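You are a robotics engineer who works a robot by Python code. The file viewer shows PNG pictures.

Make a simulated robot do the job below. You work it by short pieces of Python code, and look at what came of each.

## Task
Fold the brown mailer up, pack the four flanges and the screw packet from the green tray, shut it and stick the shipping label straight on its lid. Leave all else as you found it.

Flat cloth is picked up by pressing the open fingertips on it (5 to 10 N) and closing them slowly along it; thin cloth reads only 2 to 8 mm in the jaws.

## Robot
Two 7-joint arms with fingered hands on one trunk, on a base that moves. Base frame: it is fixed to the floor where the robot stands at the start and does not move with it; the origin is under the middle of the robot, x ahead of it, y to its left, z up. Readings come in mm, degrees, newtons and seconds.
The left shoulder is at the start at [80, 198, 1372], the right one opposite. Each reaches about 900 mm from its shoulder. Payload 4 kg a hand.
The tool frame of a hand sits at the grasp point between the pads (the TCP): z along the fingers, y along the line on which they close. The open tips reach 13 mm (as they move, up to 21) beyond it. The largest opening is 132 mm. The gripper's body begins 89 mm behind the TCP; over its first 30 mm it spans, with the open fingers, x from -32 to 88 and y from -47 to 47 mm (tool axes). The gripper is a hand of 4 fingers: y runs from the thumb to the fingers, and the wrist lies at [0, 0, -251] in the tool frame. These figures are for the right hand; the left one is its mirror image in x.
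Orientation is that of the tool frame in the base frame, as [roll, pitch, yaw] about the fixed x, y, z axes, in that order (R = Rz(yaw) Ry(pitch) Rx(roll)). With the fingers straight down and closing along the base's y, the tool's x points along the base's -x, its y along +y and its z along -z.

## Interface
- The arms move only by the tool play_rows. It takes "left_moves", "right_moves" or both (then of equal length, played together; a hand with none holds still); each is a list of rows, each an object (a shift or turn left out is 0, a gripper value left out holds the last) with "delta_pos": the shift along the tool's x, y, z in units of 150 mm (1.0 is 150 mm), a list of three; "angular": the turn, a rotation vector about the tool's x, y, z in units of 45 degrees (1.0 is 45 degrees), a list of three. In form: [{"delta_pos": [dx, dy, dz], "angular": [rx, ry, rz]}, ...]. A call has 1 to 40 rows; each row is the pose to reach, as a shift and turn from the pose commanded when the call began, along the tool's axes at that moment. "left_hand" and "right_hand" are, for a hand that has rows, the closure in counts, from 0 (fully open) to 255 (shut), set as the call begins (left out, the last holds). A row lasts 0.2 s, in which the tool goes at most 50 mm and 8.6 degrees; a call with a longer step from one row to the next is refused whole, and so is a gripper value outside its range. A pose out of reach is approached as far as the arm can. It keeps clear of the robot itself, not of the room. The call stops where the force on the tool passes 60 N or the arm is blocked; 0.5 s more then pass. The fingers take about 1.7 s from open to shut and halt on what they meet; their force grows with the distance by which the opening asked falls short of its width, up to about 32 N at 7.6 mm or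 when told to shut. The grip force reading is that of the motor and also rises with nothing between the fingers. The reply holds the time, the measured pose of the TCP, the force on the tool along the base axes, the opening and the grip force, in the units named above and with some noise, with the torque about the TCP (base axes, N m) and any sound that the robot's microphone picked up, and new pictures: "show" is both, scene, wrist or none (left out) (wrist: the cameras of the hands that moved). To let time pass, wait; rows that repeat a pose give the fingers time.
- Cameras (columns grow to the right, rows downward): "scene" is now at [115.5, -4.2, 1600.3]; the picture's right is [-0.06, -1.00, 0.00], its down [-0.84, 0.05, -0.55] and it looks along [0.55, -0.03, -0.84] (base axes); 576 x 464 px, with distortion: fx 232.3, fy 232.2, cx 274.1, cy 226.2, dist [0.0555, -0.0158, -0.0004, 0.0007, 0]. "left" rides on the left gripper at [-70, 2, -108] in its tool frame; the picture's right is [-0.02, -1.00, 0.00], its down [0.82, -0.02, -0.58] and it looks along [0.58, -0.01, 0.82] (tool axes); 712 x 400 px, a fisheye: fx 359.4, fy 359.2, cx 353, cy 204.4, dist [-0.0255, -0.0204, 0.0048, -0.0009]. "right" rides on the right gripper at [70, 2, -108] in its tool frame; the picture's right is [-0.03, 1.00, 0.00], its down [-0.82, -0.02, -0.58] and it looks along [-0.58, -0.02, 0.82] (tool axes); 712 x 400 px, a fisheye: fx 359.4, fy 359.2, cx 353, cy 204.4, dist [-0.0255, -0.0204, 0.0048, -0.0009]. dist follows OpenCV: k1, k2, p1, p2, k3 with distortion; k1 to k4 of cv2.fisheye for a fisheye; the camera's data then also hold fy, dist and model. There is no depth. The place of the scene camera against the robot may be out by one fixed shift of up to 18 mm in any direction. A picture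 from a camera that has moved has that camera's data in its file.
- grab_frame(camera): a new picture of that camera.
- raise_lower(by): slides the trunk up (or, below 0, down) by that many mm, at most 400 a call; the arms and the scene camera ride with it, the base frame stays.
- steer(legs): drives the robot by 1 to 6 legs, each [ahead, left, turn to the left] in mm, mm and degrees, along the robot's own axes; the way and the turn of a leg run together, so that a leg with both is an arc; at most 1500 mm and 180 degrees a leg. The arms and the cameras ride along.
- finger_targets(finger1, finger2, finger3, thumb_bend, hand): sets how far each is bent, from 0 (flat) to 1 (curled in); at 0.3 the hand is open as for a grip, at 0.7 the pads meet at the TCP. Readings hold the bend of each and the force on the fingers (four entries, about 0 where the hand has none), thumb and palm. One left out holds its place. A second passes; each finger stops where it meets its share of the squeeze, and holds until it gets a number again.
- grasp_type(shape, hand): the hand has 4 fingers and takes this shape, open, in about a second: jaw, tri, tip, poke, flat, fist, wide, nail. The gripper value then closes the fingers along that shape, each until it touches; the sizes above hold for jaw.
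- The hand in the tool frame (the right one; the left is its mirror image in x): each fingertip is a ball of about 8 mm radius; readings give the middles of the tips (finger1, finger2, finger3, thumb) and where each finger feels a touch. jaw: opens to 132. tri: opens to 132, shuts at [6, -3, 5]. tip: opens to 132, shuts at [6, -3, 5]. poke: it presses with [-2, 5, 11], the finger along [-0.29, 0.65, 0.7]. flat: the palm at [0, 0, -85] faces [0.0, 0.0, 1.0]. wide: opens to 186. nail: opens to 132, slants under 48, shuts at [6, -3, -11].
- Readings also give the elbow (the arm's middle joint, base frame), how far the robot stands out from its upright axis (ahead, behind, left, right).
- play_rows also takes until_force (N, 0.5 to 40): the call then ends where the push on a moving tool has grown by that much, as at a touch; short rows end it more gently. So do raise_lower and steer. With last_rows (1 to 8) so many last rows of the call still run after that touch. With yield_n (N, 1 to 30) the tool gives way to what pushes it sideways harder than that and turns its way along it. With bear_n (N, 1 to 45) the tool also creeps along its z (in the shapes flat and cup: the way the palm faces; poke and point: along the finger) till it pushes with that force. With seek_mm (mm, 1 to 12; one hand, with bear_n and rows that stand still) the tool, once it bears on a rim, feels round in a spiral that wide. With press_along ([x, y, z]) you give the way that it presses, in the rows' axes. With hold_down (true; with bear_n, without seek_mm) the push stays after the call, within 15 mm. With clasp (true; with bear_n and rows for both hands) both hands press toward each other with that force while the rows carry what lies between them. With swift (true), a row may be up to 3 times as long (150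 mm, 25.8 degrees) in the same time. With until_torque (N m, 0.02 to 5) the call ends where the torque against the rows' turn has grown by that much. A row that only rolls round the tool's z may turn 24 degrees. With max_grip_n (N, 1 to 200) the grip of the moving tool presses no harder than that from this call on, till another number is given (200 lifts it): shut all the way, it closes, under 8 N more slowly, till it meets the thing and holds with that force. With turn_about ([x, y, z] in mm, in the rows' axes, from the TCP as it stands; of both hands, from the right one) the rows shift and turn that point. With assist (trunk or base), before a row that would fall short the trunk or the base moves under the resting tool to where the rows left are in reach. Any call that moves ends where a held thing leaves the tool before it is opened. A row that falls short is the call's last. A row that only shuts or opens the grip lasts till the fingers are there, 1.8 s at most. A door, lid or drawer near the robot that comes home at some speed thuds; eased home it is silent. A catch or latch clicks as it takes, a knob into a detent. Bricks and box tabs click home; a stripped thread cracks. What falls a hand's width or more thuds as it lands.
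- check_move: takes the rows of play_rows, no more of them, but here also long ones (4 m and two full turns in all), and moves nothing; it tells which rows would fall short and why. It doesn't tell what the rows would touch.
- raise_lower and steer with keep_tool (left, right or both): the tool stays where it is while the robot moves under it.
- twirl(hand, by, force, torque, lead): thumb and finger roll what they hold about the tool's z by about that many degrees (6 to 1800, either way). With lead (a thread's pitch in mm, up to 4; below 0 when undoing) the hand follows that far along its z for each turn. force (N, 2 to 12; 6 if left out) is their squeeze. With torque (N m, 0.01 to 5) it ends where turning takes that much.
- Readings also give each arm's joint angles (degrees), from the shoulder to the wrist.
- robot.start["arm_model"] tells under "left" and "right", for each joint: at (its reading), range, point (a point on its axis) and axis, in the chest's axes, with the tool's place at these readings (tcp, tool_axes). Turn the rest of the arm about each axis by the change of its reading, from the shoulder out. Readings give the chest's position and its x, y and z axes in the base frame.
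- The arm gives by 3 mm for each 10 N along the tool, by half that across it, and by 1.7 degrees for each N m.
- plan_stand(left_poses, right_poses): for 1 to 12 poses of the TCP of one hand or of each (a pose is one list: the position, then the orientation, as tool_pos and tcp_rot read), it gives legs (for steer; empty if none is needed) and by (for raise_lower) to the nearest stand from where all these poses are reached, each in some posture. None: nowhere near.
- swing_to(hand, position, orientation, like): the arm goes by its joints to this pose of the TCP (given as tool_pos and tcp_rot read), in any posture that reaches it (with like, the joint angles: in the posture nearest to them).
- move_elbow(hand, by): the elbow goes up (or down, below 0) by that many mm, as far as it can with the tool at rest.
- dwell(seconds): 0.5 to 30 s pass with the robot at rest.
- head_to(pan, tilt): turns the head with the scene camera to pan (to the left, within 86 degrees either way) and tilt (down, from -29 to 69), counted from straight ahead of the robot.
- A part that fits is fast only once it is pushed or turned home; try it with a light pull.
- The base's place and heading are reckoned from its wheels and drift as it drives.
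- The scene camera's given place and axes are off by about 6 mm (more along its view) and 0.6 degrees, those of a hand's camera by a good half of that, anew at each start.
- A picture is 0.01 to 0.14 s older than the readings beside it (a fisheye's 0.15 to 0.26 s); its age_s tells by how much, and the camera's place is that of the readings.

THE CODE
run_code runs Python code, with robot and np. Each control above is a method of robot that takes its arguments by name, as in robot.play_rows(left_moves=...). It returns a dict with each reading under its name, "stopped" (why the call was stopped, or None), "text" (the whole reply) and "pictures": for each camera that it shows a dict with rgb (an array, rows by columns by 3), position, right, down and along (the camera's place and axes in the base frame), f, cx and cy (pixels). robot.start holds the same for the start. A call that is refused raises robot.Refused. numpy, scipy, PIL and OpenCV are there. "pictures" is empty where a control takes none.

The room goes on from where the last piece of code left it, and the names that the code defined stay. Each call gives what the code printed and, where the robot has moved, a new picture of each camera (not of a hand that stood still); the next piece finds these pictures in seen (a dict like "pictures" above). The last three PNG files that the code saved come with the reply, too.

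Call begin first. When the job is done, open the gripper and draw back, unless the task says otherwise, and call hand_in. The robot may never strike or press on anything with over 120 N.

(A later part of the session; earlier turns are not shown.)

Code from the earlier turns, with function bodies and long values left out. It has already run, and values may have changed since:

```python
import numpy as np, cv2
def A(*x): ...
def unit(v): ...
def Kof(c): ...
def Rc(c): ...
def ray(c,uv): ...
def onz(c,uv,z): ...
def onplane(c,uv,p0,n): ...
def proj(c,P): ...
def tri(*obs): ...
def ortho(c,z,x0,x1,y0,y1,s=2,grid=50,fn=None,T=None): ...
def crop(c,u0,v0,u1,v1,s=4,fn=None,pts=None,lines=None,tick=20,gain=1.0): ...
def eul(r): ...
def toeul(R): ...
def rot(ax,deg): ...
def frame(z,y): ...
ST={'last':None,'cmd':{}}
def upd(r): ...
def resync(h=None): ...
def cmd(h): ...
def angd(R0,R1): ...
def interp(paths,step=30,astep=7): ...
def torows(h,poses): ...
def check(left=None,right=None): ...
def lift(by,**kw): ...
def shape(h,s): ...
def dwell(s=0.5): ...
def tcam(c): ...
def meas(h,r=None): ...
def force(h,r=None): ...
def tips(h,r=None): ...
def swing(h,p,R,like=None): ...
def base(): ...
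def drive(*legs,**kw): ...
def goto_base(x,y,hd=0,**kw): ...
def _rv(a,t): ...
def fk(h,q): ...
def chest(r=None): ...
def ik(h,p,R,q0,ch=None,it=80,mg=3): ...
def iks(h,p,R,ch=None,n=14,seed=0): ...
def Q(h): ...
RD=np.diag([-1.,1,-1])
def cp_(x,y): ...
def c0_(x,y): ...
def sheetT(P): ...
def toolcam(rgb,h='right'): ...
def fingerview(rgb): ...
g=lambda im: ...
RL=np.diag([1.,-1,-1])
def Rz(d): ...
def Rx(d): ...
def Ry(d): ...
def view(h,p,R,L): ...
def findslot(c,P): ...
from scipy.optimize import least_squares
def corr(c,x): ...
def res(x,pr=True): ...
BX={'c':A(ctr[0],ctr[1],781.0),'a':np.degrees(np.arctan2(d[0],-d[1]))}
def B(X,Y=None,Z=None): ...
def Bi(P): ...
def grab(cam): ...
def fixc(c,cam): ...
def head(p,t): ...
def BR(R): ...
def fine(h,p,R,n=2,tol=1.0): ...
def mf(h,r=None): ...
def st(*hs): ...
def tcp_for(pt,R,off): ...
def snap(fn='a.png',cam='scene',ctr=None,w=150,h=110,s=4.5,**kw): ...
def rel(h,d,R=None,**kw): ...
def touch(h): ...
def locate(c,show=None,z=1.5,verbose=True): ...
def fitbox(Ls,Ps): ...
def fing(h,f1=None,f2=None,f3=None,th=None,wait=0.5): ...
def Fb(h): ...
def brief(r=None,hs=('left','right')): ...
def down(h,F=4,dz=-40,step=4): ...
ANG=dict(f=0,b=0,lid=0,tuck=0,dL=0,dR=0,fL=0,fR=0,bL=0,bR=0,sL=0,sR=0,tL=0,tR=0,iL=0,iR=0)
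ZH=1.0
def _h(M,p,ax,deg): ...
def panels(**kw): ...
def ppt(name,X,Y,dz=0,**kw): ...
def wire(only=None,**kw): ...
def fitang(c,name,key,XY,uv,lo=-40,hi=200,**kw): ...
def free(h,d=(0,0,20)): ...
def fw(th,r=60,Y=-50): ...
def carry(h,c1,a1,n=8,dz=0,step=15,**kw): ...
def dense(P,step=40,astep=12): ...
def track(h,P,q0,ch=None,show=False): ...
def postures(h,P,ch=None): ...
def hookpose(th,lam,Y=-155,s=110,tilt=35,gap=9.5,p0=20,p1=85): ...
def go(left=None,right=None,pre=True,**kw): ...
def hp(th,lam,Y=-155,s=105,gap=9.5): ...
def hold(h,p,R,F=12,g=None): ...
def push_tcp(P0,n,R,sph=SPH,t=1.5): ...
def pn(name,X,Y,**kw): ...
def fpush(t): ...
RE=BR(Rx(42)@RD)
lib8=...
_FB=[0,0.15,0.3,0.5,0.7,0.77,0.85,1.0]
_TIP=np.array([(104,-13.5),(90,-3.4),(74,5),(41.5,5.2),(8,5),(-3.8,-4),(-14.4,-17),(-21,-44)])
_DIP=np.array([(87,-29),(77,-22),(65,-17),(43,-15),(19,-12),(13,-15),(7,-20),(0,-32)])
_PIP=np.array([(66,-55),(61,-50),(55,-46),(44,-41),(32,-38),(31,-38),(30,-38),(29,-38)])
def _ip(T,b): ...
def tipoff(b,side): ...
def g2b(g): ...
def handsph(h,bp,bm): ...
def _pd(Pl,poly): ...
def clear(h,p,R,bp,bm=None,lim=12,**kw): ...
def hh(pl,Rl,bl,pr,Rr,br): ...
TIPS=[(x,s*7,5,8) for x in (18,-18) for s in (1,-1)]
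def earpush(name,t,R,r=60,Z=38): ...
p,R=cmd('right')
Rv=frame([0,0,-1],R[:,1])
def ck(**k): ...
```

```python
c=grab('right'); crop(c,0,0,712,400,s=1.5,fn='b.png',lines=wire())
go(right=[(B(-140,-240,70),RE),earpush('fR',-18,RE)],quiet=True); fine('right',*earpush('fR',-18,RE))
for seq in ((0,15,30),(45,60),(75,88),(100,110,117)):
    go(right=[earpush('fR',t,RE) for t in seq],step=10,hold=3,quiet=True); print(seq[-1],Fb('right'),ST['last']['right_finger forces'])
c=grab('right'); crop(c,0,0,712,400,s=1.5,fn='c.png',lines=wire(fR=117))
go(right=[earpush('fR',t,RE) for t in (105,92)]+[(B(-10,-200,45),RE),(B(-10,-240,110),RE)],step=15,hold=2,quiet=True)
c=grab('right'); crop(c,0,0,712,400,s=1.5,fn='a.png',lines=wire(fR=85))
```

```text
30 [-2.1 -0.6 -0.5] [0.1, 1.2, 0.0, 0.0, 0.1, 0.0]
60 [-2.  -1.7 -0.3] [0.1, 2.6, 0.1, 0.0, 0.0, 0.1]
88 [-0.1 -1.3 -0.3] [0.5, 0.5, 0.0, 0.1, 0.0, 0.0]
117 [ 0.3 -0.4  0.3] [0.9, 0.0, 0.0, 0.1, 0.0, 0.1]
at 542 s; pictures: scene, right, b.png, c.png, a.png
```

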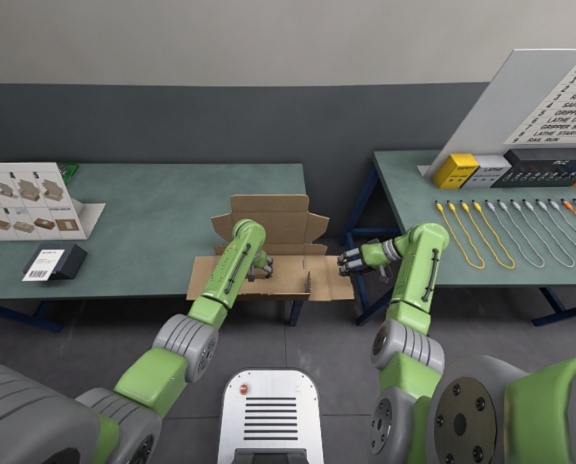

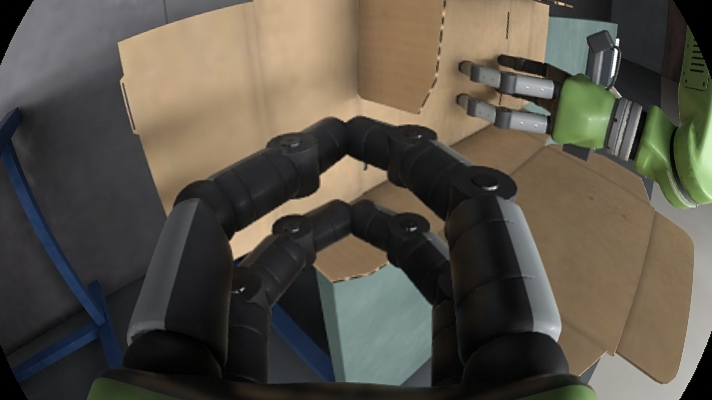

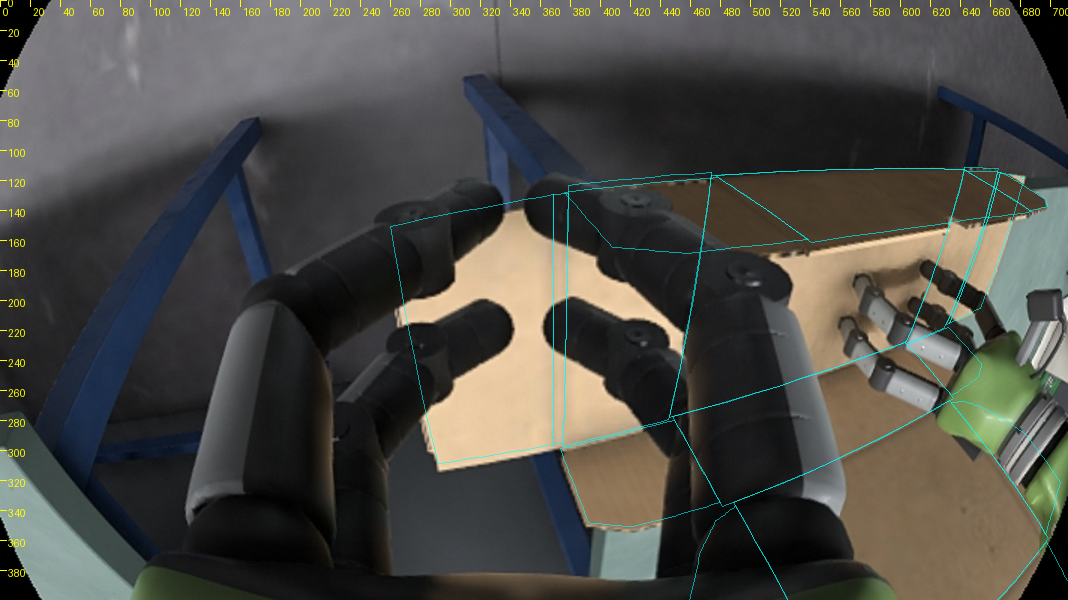

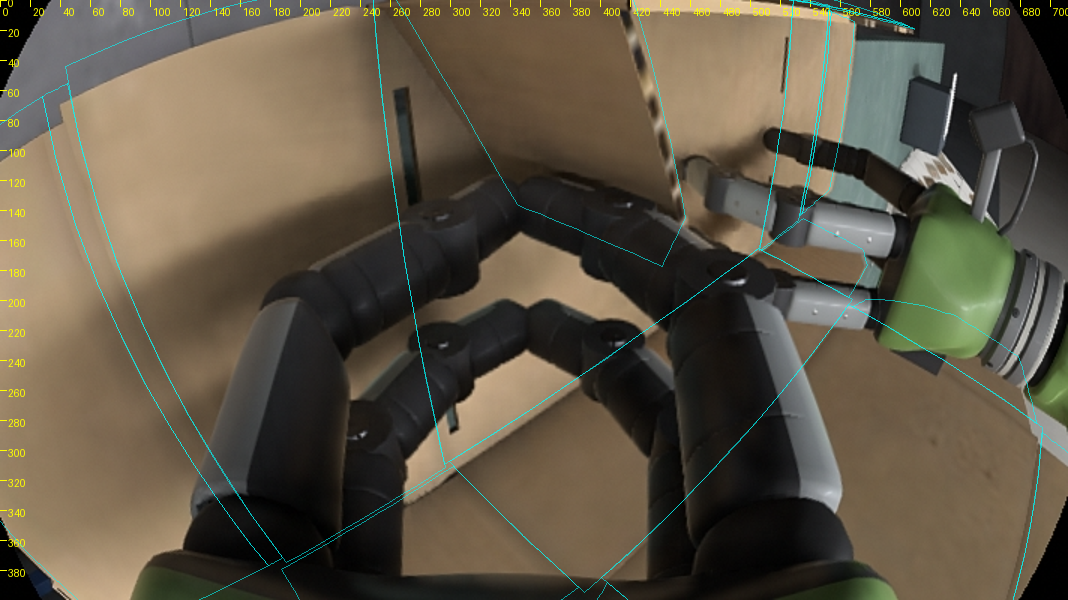

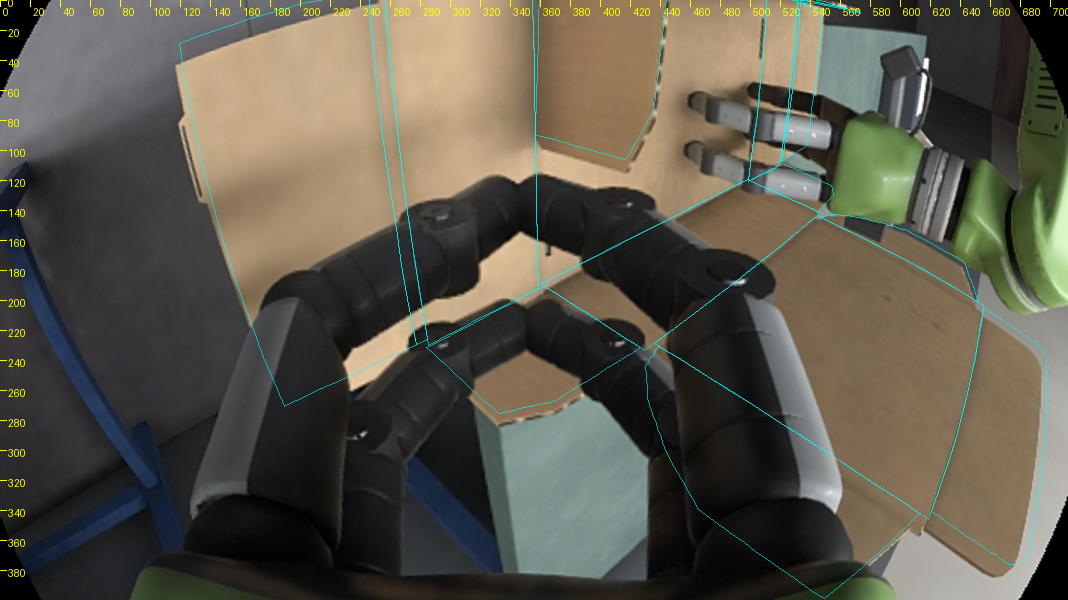

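```python
lib9=r'''
from scipy.ndimage import map_coordinates, gaussian_filter
HINGE={'f':[((-88,-131),(-88,131))],'b':[((88,-131),(88,131))]}
def _edges(ang):
    """list of (panel, p, q) edges worth tracking"""
    E=[]; P=panels(**ang)
    def add(n,p,q): E.append((n,np.array(p,float),np.array(q,float)))
    add('f',(-165,-131),(-165,131))
    for n,k,p,q in (('f','f',(-88,-131),(-88,131)),('b','b',(88,-131),(88,131)),('lid','lid',(166,-122),(166,122)),('tuck','tuck',(338,-117),(338,117))):
        if abs(ang[k])>25: add(n,p,q)
    pl=P['tuck'][1]
    for i in range(len(pl)-1): add('tuck',pl[i],pl[i+1])
    for n,s in (('L',1),('R',-1)):
        for e in 'fbd':
            pl=P[e+n][1]
            for i in range(len(pl)-1): add(e+n,pl[i],pl[i+1])
            if abs(ang[e+n])>25: add(e+n,pl[-1],pl[0])
        pl=P['s'+n][1]
        if ang['s'+n]>15 or ang['f'+n]>25: add('s'+n,pl[0],pl[1])
        if ang['s'+n]>15 or ang['b'+n]>25: add('s'+n,pl[2],pl[3])
        if ang['s'+n]>25: add('s'+n,pl[3],pl[0])
        if ang['t'+n]+ang['i'+n]>25: add('s'+n,pl[1],pl[2])
        pl=P['i'+n][1]
        for i in range(3): add('i'+n,pl[i],pl[i+1])
    return E
def hands_now():
    out=[]
    for h in ('left','right'):
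        ft=np.array(ST['last'][h+'_fingertips']); bb=[]
        for t in (ft[:2].mean(0),ft[2:].mean(0)*A(1,-1,1)):
            bs=np.linspace(0,1,51); bb.append(min(bs,key=lambda b:np.linalg.norm(_ip(_TIP,b)-t[1:])))
        S,nm=handsph(h,*bb); p,R=meas(h); W=np.c_[p+S[:,:3]@R.T,S[:,3]+2]
        cp,cR=chest(); P=fk(h,Q(h))[2]@cR.T+cp
        arm=[np.r_[P[i]+(P[j]-P[i])*t,62] for i,j in ((1,2),(2,3),(3,4),(4,5)) for t in np.linspace(0,1,5)]
        out.append((h,np.vstack([W,arm]),nm+['arm']*len(arm)))
    return out
def shot(cam):
    c=grab(cam); c['occ']=np.vstack([W[[not(h==cam and n in('cam','wrist','arm','palm')) for n in nm]] for h,W,nm in hands_now()]); c['name']=cam; return c
def fit(cams,free=(),pose=True,win=(10,6,4,3),show=None,ties=None,pri=12,skip=()):
    keys=list(free); x0=np.r_[BX['c'][:2],BX['a'],[ANG[k] for k in keys]]; x=x0.copy()
    def setx(x):
        BX['c']=A(x[0],x[1],781); BX['a']=x[2]
        for k,v in zip(keys,x[3:]):
            ANG[k]=v
            for k2 in (ties or {}).get(k,()): ANG[k2]=v
    def world(names,XY):
        P=panels(); o=np.zeros((len(XY),3))
        for n in set(names):
            m=names==n; M=P[n][0]; o[m]=np.c_[XY[m],np.full(m.sum(),ZH)]@M[:3,:3].T+M[:3,3]
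        return B(o)
    for c in cams:
        if 'g' not in c: c['g']=np.dstack([gaussian_filter(np.log(c['rgb'][...,i].astype(float)+25),0.7) for i in range(3)])
    for w in win:
        setx(x); names=[];XY=[];XY2=[]
        for n,p,q in _edges(ANG):
            if n in skip: continue
            L=np.linalg.norm(q-p); m=int(L//8)
            for t in (np.arange(m)+.5)/max(m,1): names.append(n); XY.append(p+(q-p)*t); XY2.append(p+(q-p)*t+(q-p)/L)
        names=np.array(names);XY=np.array(XY);XY2=np.array(XY2); W=world(names,XY); W2=world(names,XY2); obs=[]
        for c in cams:
            o=c['position']; d=W-o; L=np.linalg.norm(d,axis=1); dn=d/L[:,None]; vis=dn@c['along']>0.35
            ob=Bi(o); Wb=Bi(W)
            for n,(M,poly) in panels().items():
                a=(ob-M[:3,3])@M[:3,:3]; b=(Wb-M[:3,3])@M[:3,:3]; den=b[:,2]-a[2]; t=(ZH-a[2])/np.where(abs(den)<1e-6,1e-6,den); I=a+(b-a)*t[:,None]
                vis&=~((t>0)&(t<1-4/L)&(_pd(I,poly)<0.01))
            S=c.get('occ')
            if S is not None:
                v=S[:,:3]-o; t=np.clip(dn@v.T,0,L[:,None]); vis&=~((((v*v).sum(1)[None]-2*t*(dn@v.T)+t*t)<S[:,3]**2).any(1))
            uv=proj(c,W); tg=proj(c,W2)-uv; tg/=np.linalg.norm(tg,axis=1)[:,None]+1e-9; nr=np.c_[-tg[:,1],tg[:,0]]; H,Wd=c['rgb'].shape[:2]
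            vis&=(uv[:,0]>8)&(uv[:,0]<Wd-8)&(uv[:,1]>8)&(uv[:,1]<(H-24 if c['model']=='fisheye' else H-8))
            ww=w*(0.5 if c['model']!='fisheye' else 1.3); s=np.arange(-ww-1,ww+1.01,0.5); idx=np.where(vis)[0]
            pr=0
            for dt in (-1.5,0,1.5):
                Pq=uv[idx,None]+nr[idx,None]*s[None,:,None]+tg[idx,None]*dt
                pr=pr+np.dstack([map_coordinates(c['g'][...,i],[Pq[...,1],Pq[...,0]],order=1,mode='nearest') for i in range(3)])/3
            df=pr[:,4:]-pr[:,:-4]; gr=np.abs(df.mean(2))+2.5*np.abs(df[...,0]-df[...,2]); ss=s[2:-2]
            k=(gr*np.exp(-0.5*(ss/(ww*1.2))**2)).argmax(1); gm=gr[np.arange(len(k)),k]; ok=(gm>0.09)&(k>0)&(k<len(ss)-1)
            idx=idx[ok]; tgt=uv[idx]+nr[idx]*ss[k[ok]][:,None]; obs.append((c,idx,tgt,nr[idx],L[idx]/c['f']*(0.4 if c['model']!='fisheye' else 1)))
        def res(x):
            setx(x); W=world(names,XY); o=[((proj(c,W[i])-t)*n).sum(1)*sc for c,i,t,n,sc in obs]
            return np.concatenate(o+[(x-x0)/np.r_[[10,10,3] if pose else [.01,.01,.001],[pri]*len(keys)]])
        x=least_squares(res,x,loss='cauchy',f_scale=max(1.2,w*0.3),max_nfev=15).x
    r=res(x); setx(x); print('fit',BX['c'][:2],round(BX['a'],2),{k:round(ANG[k],1) for k in keys},'n',len(r),'med',round(np.median(abs(r)),2))
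    if show:
        for c,fn in zip(cams,show):
            if c['model']=='fisheye': crop(c,0,0,712,400,s=1.6,fn=fn,lines=wire())
            else:
                q=proj(c,B(0,0,60)); u0=int(np.clip(q[0]-130,0,316)); v0=int(np.clip(q[1]-90,0,284)); crop(c,u0,v0,u0+260,v0+180,s=4,fn=fn,lines=wire())
'''
open('lib9.py','w').write(lib9); exec(lib9)
ANG['fR']=85
import time; t0=time.time()
cr=shot('right'); cs=shot('scene'); cl=shot('left')
fit([cr,cs,cl],free=('f','b','lid','fR','sR'),show=['a.png','b.png']); print(time.time()-t0)
```

```text
fit [ 579.4 -695.1] -0.01 {'f': np.float64(86.8), 'b': np.float64(85.0), 'lid': np.float64(1.3), 'fR': np.float64(87.1), 'sR': np.float64(2.0)} n 465 med 0.61
7.467108488082886
at 545 s; pictures: a.png, b.png
```

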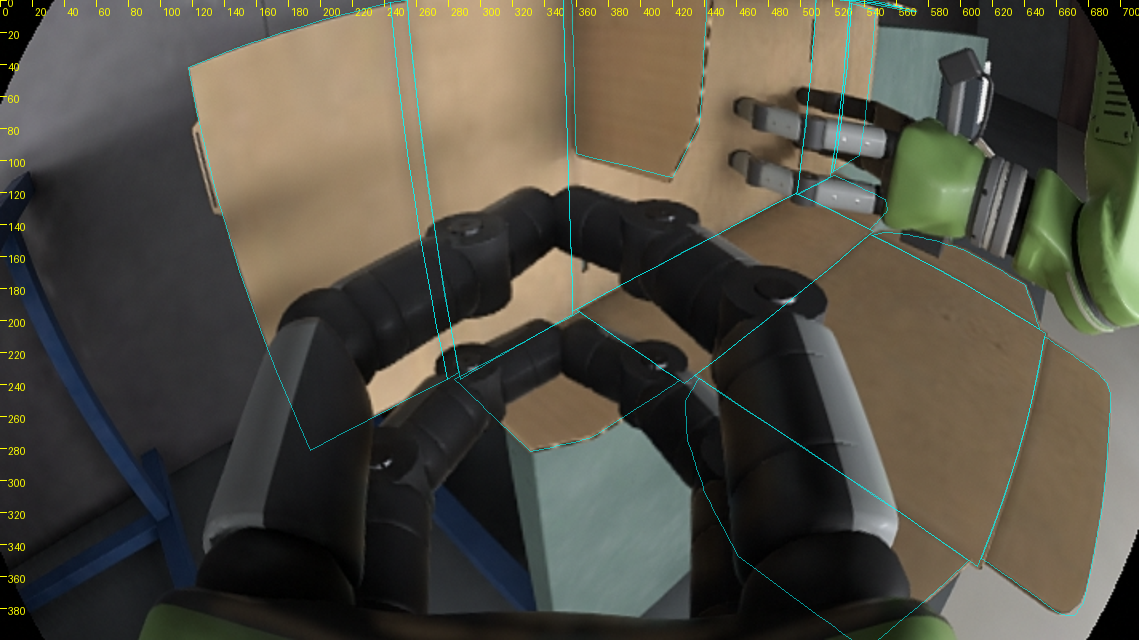

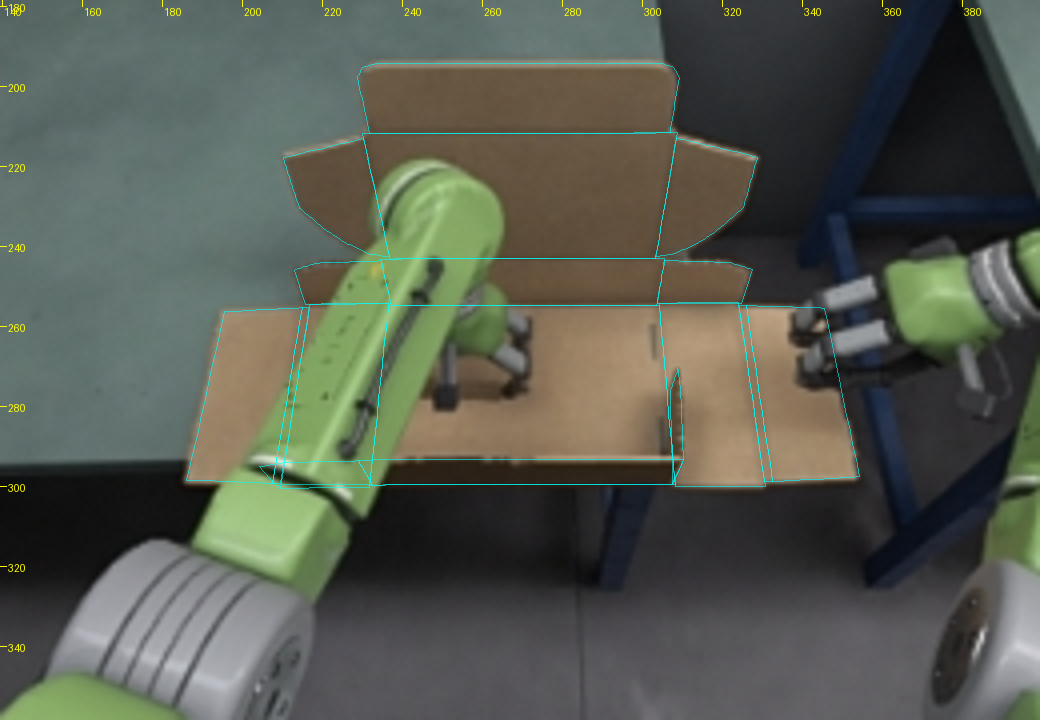

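```python
ANG['sR']=0
def RE2(t): return BR(Ry(-np.interp(t,[0,60],[12,0]))@Rx(42)@RD)
P=[(B(40,-275,70),RE2(0)),(B(132,-262,55),RE2(0)),earpush('bR',-15,RE2(0))]
for p,R in dense(P,20): 
    c_=clear('right',p,R,0.7)
    if c_: print(Bi(p).round(),c_)
for t in (0,20,40,60,80,100,114):
    p,R=earpush('bR',t,RE2(t)); print(t,Bi(p).round(),clear('right',p,R,0.7,bR=t))
ck(right=P+[earpush('bR',t,RE2(t)) for t in (30,60,114)])
```

```text
[ 132. -226.   50.] {'bR': (9, 'f+d')}
[ 133. -208.   47.] {'bR': (5, 'f+m')}
[ 133. -190.   44.] {'bR': (3, 'f+m')}
0 [ 119. -200.   41.] {'bR': (-10, 'f+m')}
20 [  98. -199.   41.] {'bR': (-6, 'f+m')}
40 [  78. -192.   42.] {'bR': (-2, 'f+m')}
60 [  62. -178.   42.] {'bR': (-1, 'f+tip')}
80 [  52. -159.   43.] {'bR': (-1, 'f+tip')}
100 [  13. -138.   43.] {'fR': (-6, 'f+d'), 'bR': (-1, 'f+tip')}
114 [  15. -124.   43.] {'fR': (-6, 'f-d'), 'bR': (-1, 'f+tip')}
['every row is in reach']
at 547 s; pictures: scene
```

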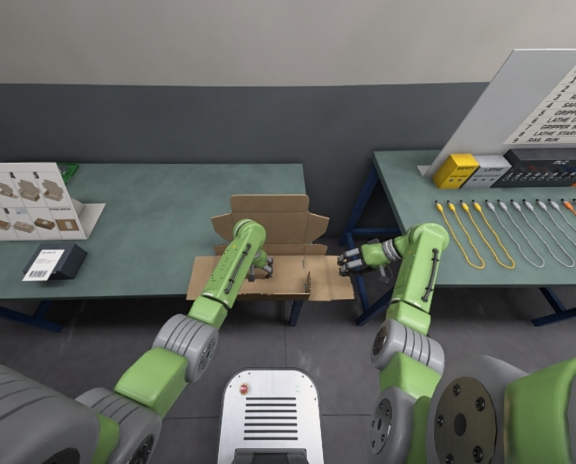

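```python
go(right=P,quiet=True,step=20); fine('right',*P[-1])
for seq in ((0,15,30),(45,60),(75,88),(100,108,114)):
    go(right=[earpush('bR',t,RE2(t),r=60 if t<90 else 48) for t in seq],step=10,hold=3,quiet=True); print(seq[-1],Fb('right'),ST['last']['right_finger forces'])
go(right=[earpush('bR',t,RE,r=48) for t in (104,92)]+[(B(15,-200,45),RE),(B(-30,-230,130),BR(Rx(20)@RD))],step=15,hold=2,quiet=True)
go(rg=0,hold=7,quiet=True)
ANG['bR']=84
fit([shot('right'),shot('scene')],free=('f','b','lid','fR','bR'),show=['a.png','b.png'])
```

```text
30 [ 1.4 -0.9 -0.2] [1.9, 0.0, 0.1, 0.1, 0.1, 0.0]
60 [ 0.4 -0.9  0.1] [0.8, 0.0, 0.1, 0.0, 0.1, 0.0]
88 [ 0.3 -0.7  0.1] [0.7, 0.0, 0.1, 0.1, 0.0, 0.0]
114 [-0.3 -0.7 -0.1] [0.1, 0.7, 0.1, 0.0, 0.0, 0.0]
fit [ 578.6 -694.7] -0.33 {'f': np.float64(86.3), 'b': np.float64(87.6), 'lid': np.float64(-0.7), 'fR': np.float64(86.2), 'bR': np.float64(80.0)} n 535 med 0.7
at 569 s; pictures: scene, right, a.png, b.png
```

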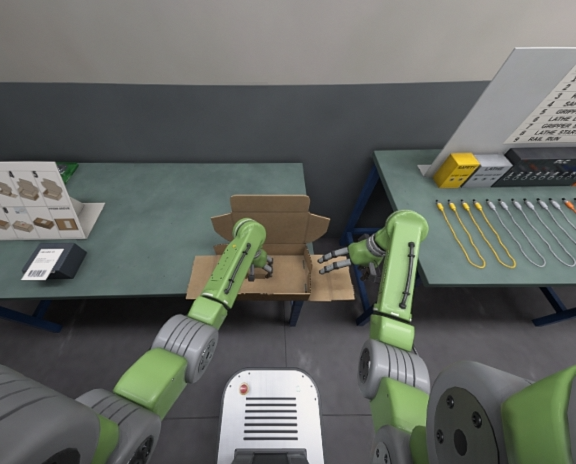

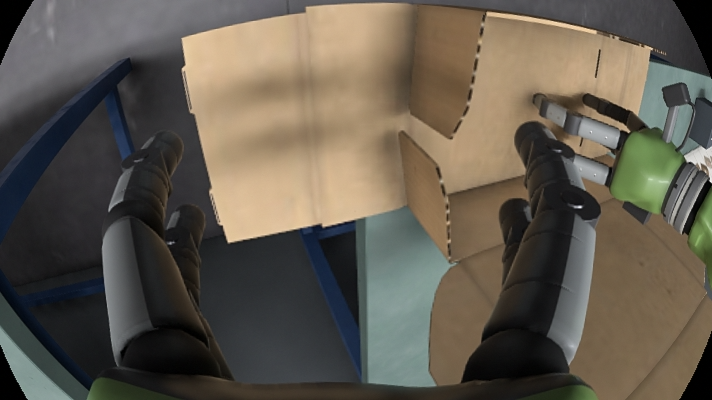

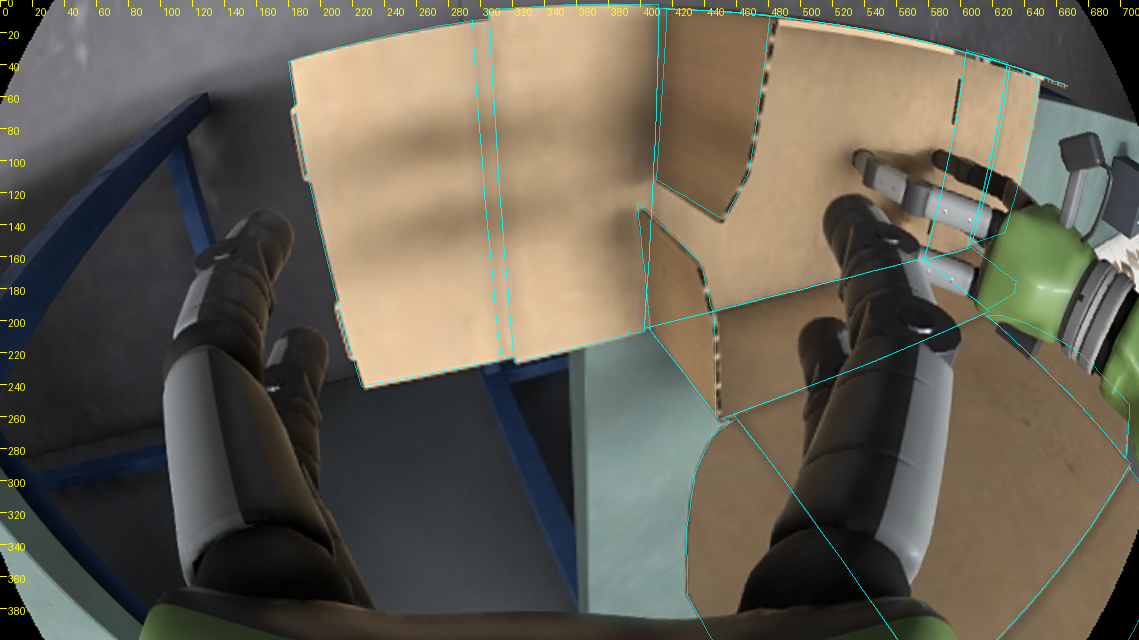

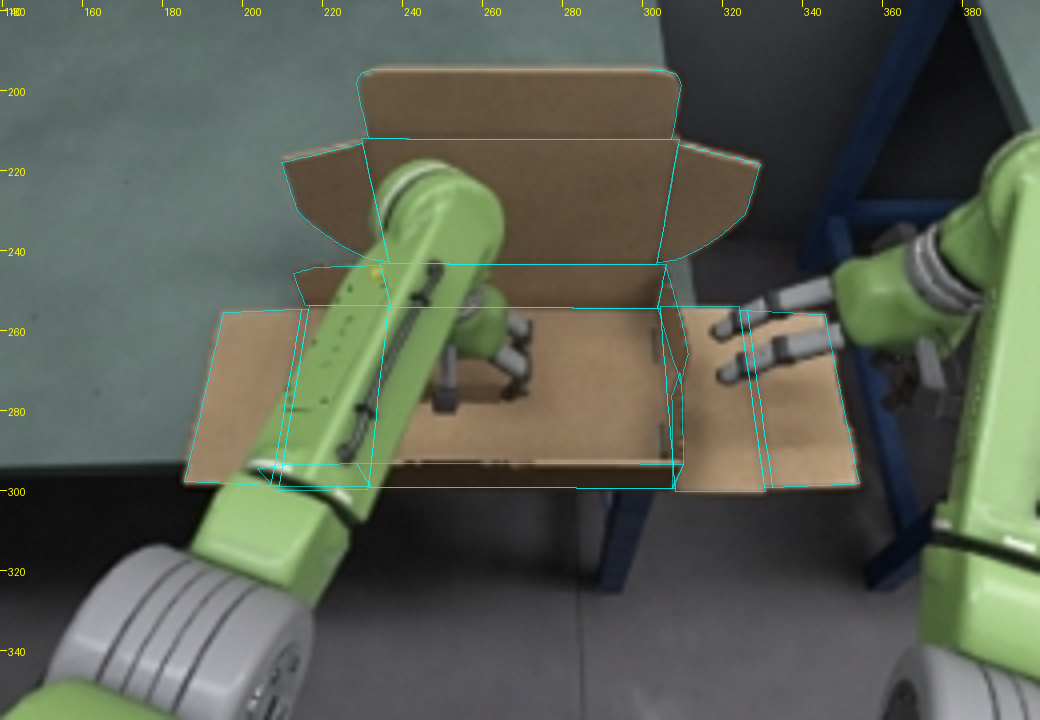

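```python
go(rg=252,hold=7,quiet=True)
go(right=[(B(20,-200,50),RE),earpush('bR',75,RE,r=48)],quiet=True)
go(right=[earpush('bR',t,RE,r=48) for t in (92,105,114,120)],step=10,hold=3,quiet=True)
go(right=[earpush('bR',t,RE,r=48) for t in (104,92)]+[(B(15,-200,45),RE),(B(-10,-220,130),BR(Rx(15)@RD))],step=15,quiet=True)
ANG['bR']=86
def unhold(h,up=110):
    resync(h); rel(h,(0,0,20),step=6,quiet=True,pre=False); resync(h); rel(h,(0,0,up-20),quiet=True)
unhold('left')
LE=BR(Rx(-42)@RL)
go(left=(B(-70,230,130),BR(Rx(-15)@RL)),quiet=True)
go(right=(B(5,-40,125),BR(RD)),rg=110,quiet=True,hold=2)
hold('right',B(5,-35,15),BR(RD),14)
go(lg=0,hold=5,quiet=True)
fit([shot('left'),shot('scene')],free=('f','b','lid','bR'),show=['a.png','b.png'])
print(Q('left'),Q('right'))
```

```text
!! off left 9.1 0.6
  TEXT: stops so far: 2
  R p [ 580.3 -730.   796.5] box [  1.9 -35.3  15.5] F [-3.3 -1.3 13.3] w 74.5 ff [7.2, 0.1, 6.7, 0.0, 0.0, 0.0]
fit [ 577.8 -692.6] -0.66 {'f': np.float64(86.2), 'b': np.float64(82.8), 'lid': np.float64(3.3), 'bR': np.float64(82.5)} n 488 med 0.62
[  16.4  -34.3   71.3   67.4   68.2 -138.5  -49.7] [ -22.3   -0.8   33.1   59.8   36.5 -111.7  -31. ]
at 598 s; pictures: scene, right, left, a.png, b.png
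```

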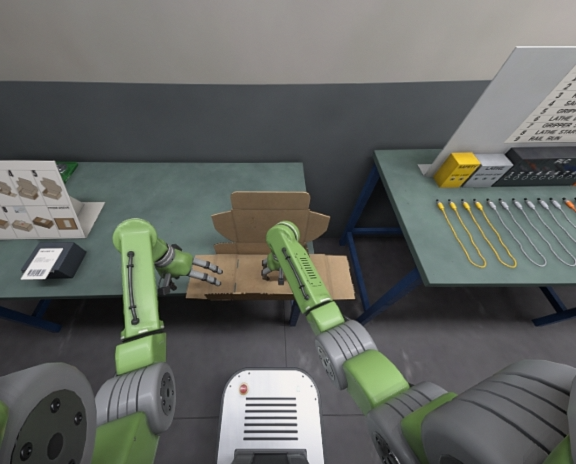

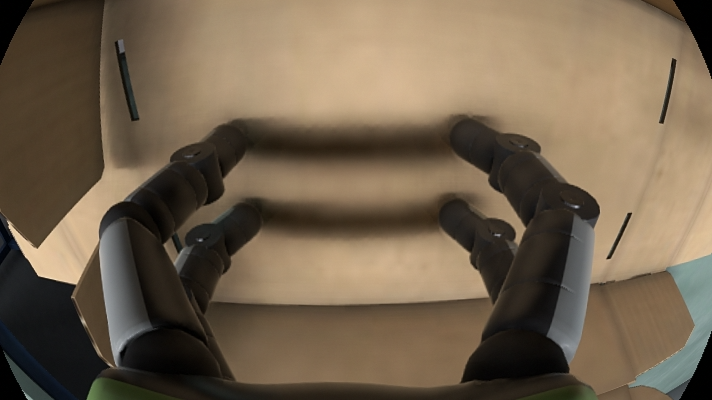

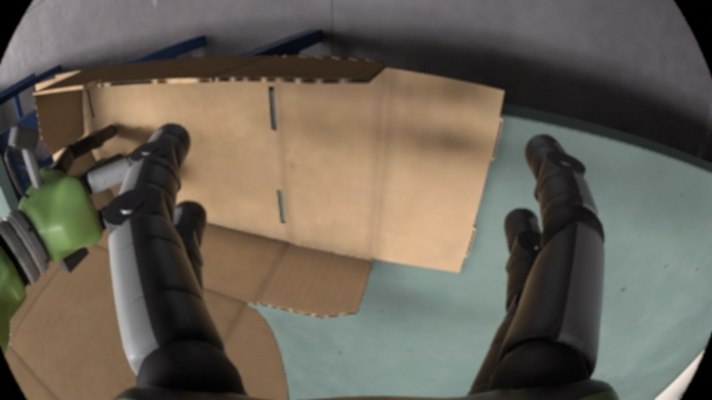

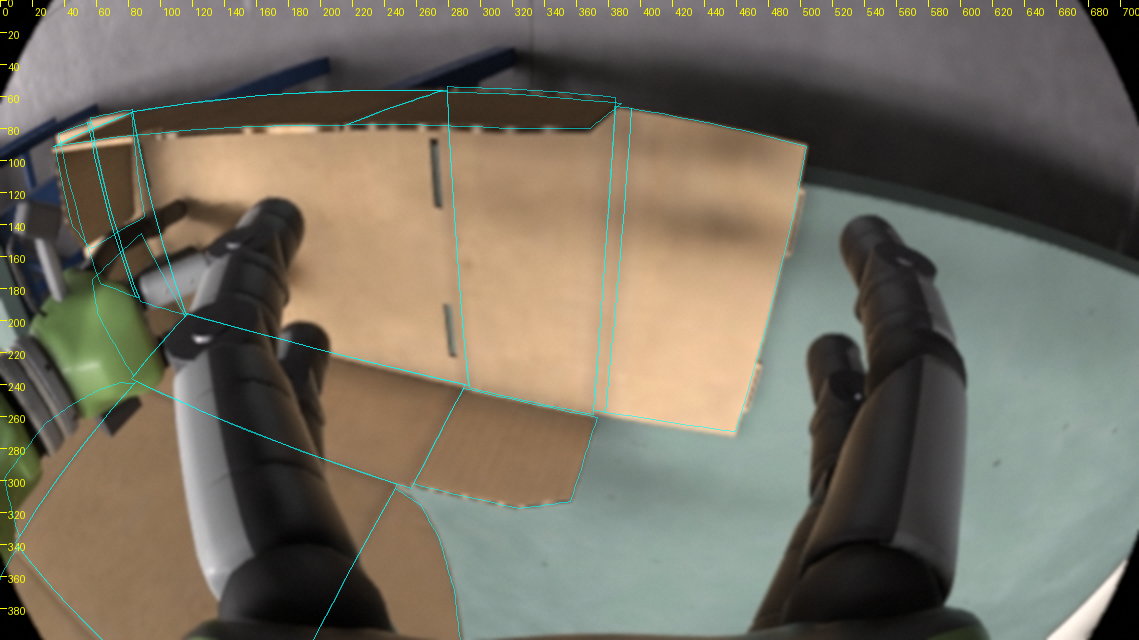

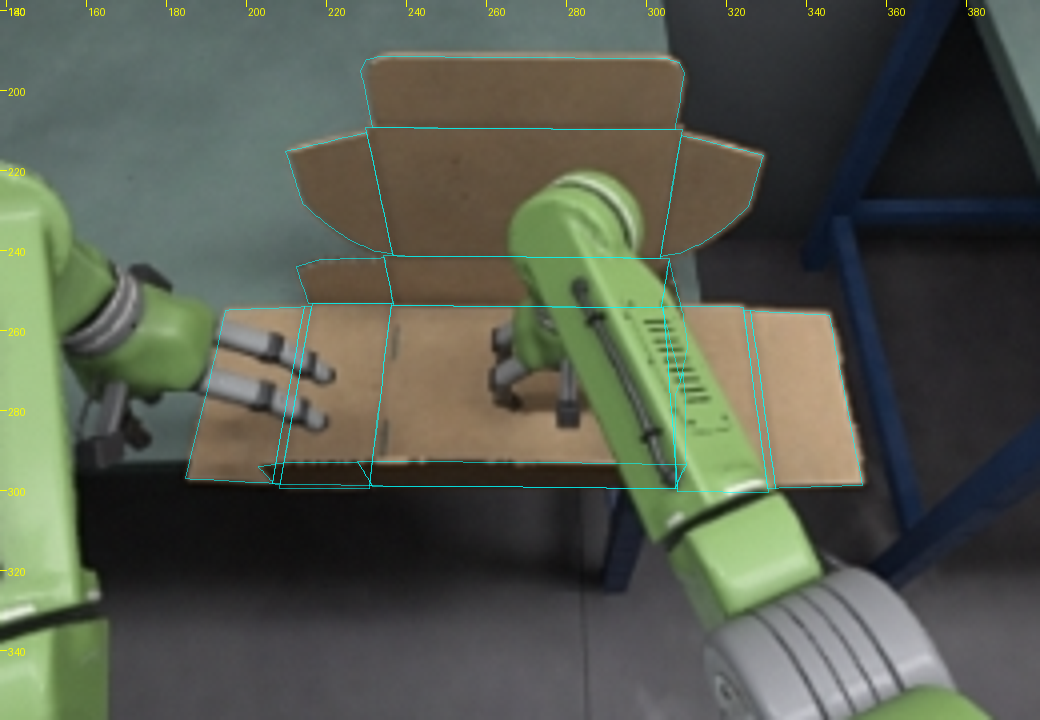

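```python
ANG.update(b=85,lid=1,bR=85)
go(lg=252,hold=8,quiet=True)
LE=BR(Rx(-42)@RL)
def LE2(t): return BR(Ry(-np.interp(t,[0,60],[12,0]))@Rx(-42)@RL)
PL=[(B(40,275,70),LE2(0)),(B(134,262,55),LE2(0)),earpush('bL',-15,LE2(0))]
ok=ck(left=[(B(-140,240,90),LE),earpush('fL',-18,LE)]+[earpush('fL',t,LE) for t in (30,60,117)]+[(B(-10,200,45),LE)]+PL+[earpush('bL',t,LE2(t)) for t in (30,60,114)])
assert ok
go(left=[(B(-140,240,100),LE),(B(-140,230,60),LE),earpush('fL',-18,LE)],quiet=True); fine('left',*earpush('fL',-18,LE))
for seq in ((0,15,30),(45,60),(75,88),(100,110,117)):
    go(left=[earpush('fL',t,LE) for t in seq],step=10,hold=3,quiet=True); print(seq[-1],Fb('left'),ST['last']['left_finger forces'])
go(left=[earpush('fL',t,LE) for t in (105,92)]+[(B(-10,200,45),LE)]+PL,step=15,hold=2,quiet=True); fine('left',*PL[-1])
for seq in ((0,15,30),(45,60),(75,88),(100,110,119)):
    go(left=[earpush('bL',t,LE2(t),r=60 if t<90 else 48) for t in seq],step=10,hold=3,quiet=True); print(seq[-1],Fb('left'),ST['last']['left_finger forces'])
go(left=[earpush('bL',t,LE,r=48) for t in (104,92)]+[(B(15,200,45),LE),(B(-30,200,130),BR(Rx(-15)@RL))],step=15,hold=2,quiet=True)
go(lg=0,hold=7,quiet=True)
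ANG.update(fL=85,bL=85)
fit([shot('left'),shot('scene')],free=('f','b','lid','fL','bL'),show=['a.png','b.png'])
```

```text
['every row is in reach']
30 [-1.4  0.4 -0.5] [0.0, 1.1, 0.1, 0.0, 0.0, 0.0]
60 [-0.7  0.7 -0.1] [0.1, 1.0, 0.0, 0.0, 0.0, 0.0]
88 [-0.   0.6  0.1] [0.0, 0.8, 0.1, 0.1, 0.0, 0.0]
117 [0.4 0.8 0.3] [0.9, 0.0, 0.0, 0.1, 0.1, 0.1]
30 [ 0.9  0.5 -0.2] [1.1, 0.0, 0.0, 0.0, 0.0, 0.0]
60 [0.3 0.6 0.3] [0.7, 0.1, 0.0, 0.0, 0.0, 0.1]
88 [0.7 1.  0. ] [0.5, 0.2, 0.0, 0.0, 0.1, 0.0]
119 [0.2 0.6 0.2] [0.1, 0.9, 0.0, 0.0, 0.1, 0.0]
fit [ 580.1 -693.6] -0.25 {'f': np.float64(86.1), 'b': np.float64(85.2), 'lid': np.float64(1.1), 'fL': np.float64(69.3), 'bL': np.float64(77.2)} n 493 med 0.73
at 635 s; pictures: scene, left, a.png, b.png
```

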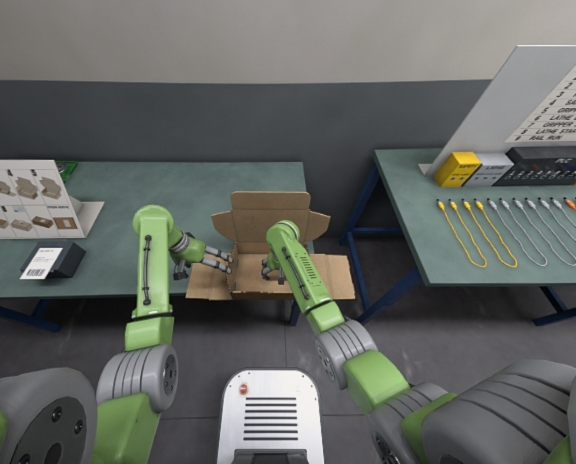

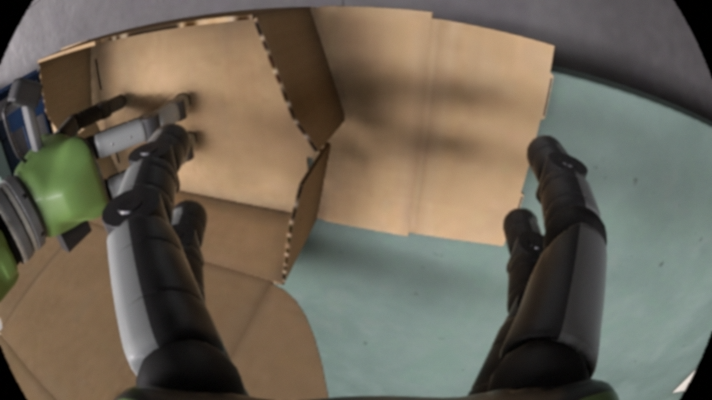

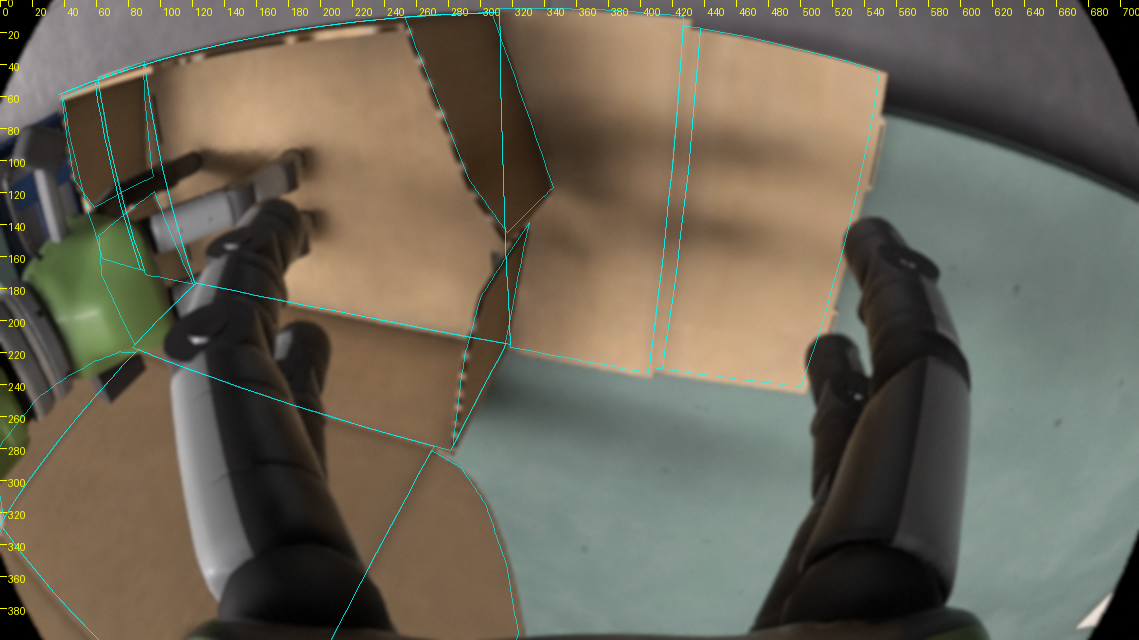

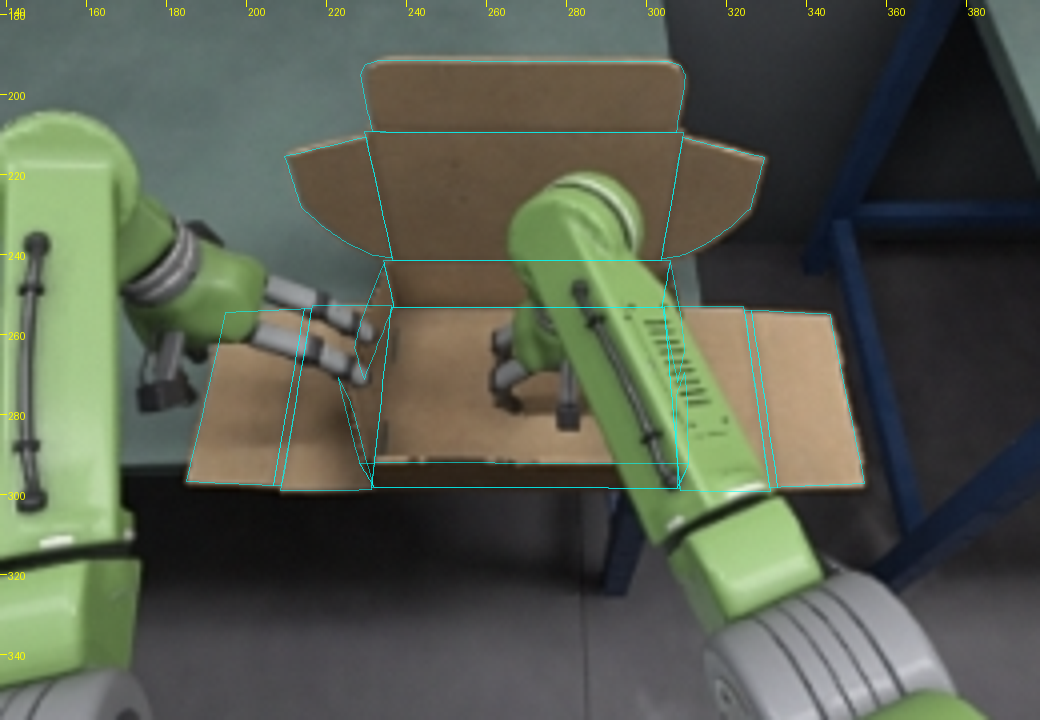

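```python
go(lg=252,hold=8,quiet=True)
def ear_again(h,nm,R,tmax,t0,r=45):
    s=1 if h=='left' else -1; sx=-1 if nm[0]=='f' else 1
    p0=earpush(nm,t0-14,R,r=r)
    go(**{h:[(B(sx*35,s*230,70),R),p0]},quiet=True)
    seq=[t0,92]+list(np.linspace(102,tmax,4))
    print(nm,clear(h,*earpush(nm,tmax,R,r=r),0.7,**{nm:tmax}))
    go(**{h:[earpush(nm,t,R,r=r) for t in seq]},step=10,hold=3,quiet=True)
    go(**{h:[earpush(nm,t,R,r=r) for t in (115,103,92)]+[(B(sx*35,s*220,50),R)]},step=12,quiet=True)
ear_again('left','fL',LE,128,69)
ANG['fL']=84
ear_again('left','bL',LE,126,77)
go(left=(B(-30,200,130),BR(Rx(-15)@RL)),lg=0,hold=5,quiet=True)
ANG.update(fL=82,bL=83)
fit([shot('left'),shot('scene')],free=('f','b','lid','fL','bL'),show=['a.png'])
```

```text
fL {'fL': (-1, 'f+tip')}
bL {'fL': (11, 'f-d'), 'bL': (-1, 'f+tip')}
fit [ 580.5 -693.9] -0.27 {'f': np.float64(85.7), 'b': np.float64(82.0), 'lid': np.float64(1.3), 'fL': np.float64(85.9), 'bL': np.float64(85.3)} n 469 med 0.77
at 658 s; pictures: scene, a.png
```

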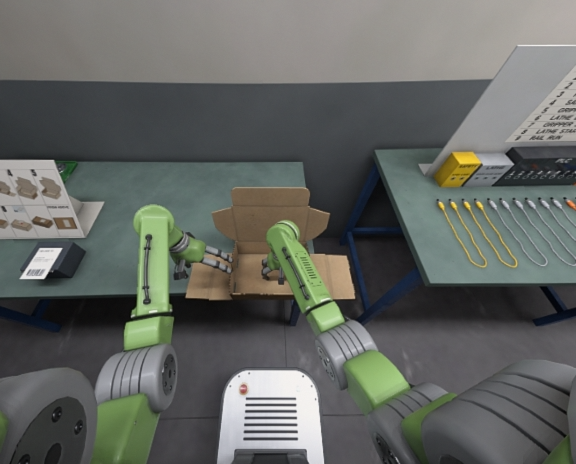

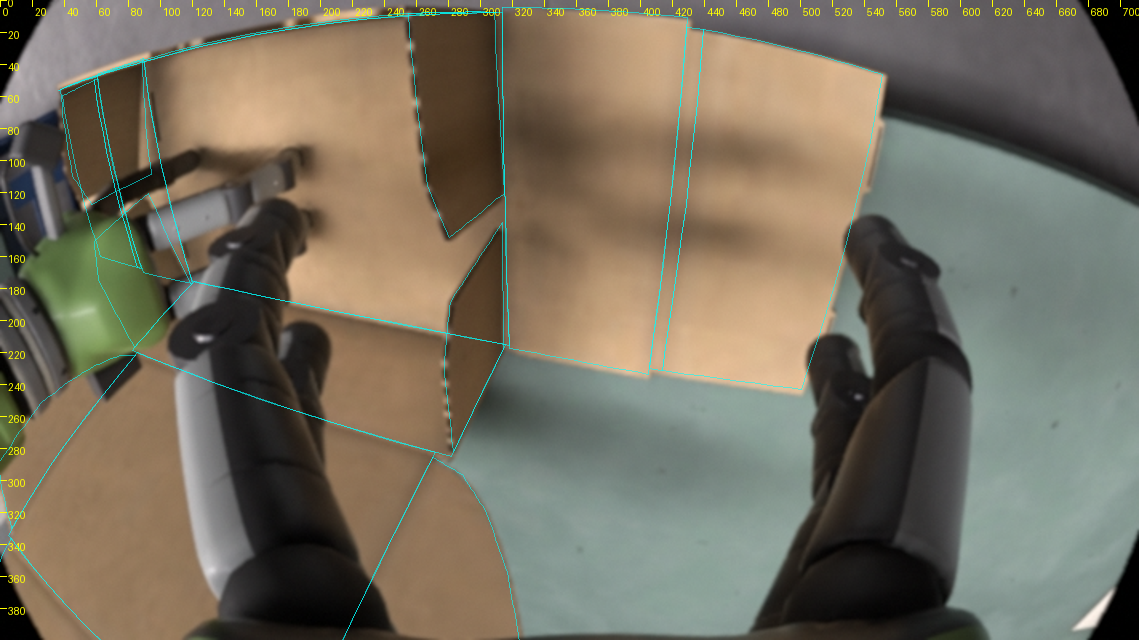

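```python
cl=shot('left'); print('table edge',Bi(onz(cl,[(565,74),(640,93)],779)))
go(left=(B(-60,290,110),BR(Rz(40)@Rx(-30)@RL)),quiet=True)
for i in range(3): fing('left',0.03,0.03,0.77,0.77,wait=0.3)
ft=np.array(ST['last']['left_fingertips']); print(ft)
oL=A(0,3.8,-4); oLr=A(18,3.8,-4)
R40=BR(Rz(40)@Rx(-30)@RL)
def sidehook(s,th,be,r=55,X=0,tilt=None):
    n='L' if s>0 else 'R'; tilt=np.interp(th+be,[0,60,110],[35,45,45]) if tilt is None else tilt
    R=BR(Rx(-s*tilt)@(RL if s>0 else RD))
    return tcp_for(B(ppt('i'+n,X,s*(218+r),dz=-9.5,**{'s'+n:th,'t'+n:be/2,'i'+n:be/2})),R,oL),R
P=[(tcp_for(B(-110,312,40),R40,oLr),R40),(tcp_for(B(-110,312,-14),R40,oLr),R40),(tcp_for(B(-76,273,-14),R40,oLr),R40),(tcp_for(B(-76,273,22),R40,oLr),R40),sidehook(1,8,14,X=-35),sidehook(1,15,22),sidehook(1,45,25),sidehook(1,90,25)]
for (p,R),(th,be) in zip(P,[(0,0),(0,0),(0,0),(8,12),(8,14),(15,22),(45,25),(90,25)]):
    print(Bi(p).round(),clear('left',p,R,0.03,0.77,sL=th,tL=be/2,iL=be/2),hh(p,R,(.03,.77),*meas('right'),(.47,.47)))
ck(left=P)
```

```text
table edge [[-65.  307.7  -2. ]
 [-69.1 372.6  -2. ]]
Traceback (most recent call last):
  File "code67", line 4, in <module>
    for i in range(3): fing('left',0.03,0.03,0.77,0.77,wait=0.3)
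                       ~~~~^^^^^^^^^^^^^^^^^^^^^^^^^^^^^^^^^^^^^
  File "code24", line 5, in fing
    if wait: r=dwell(wait)
               ~~~~~^^^^^^
Refused: 0.3 is not a number from 0.5 to 30
at 661 s; pictures: scene, left
```

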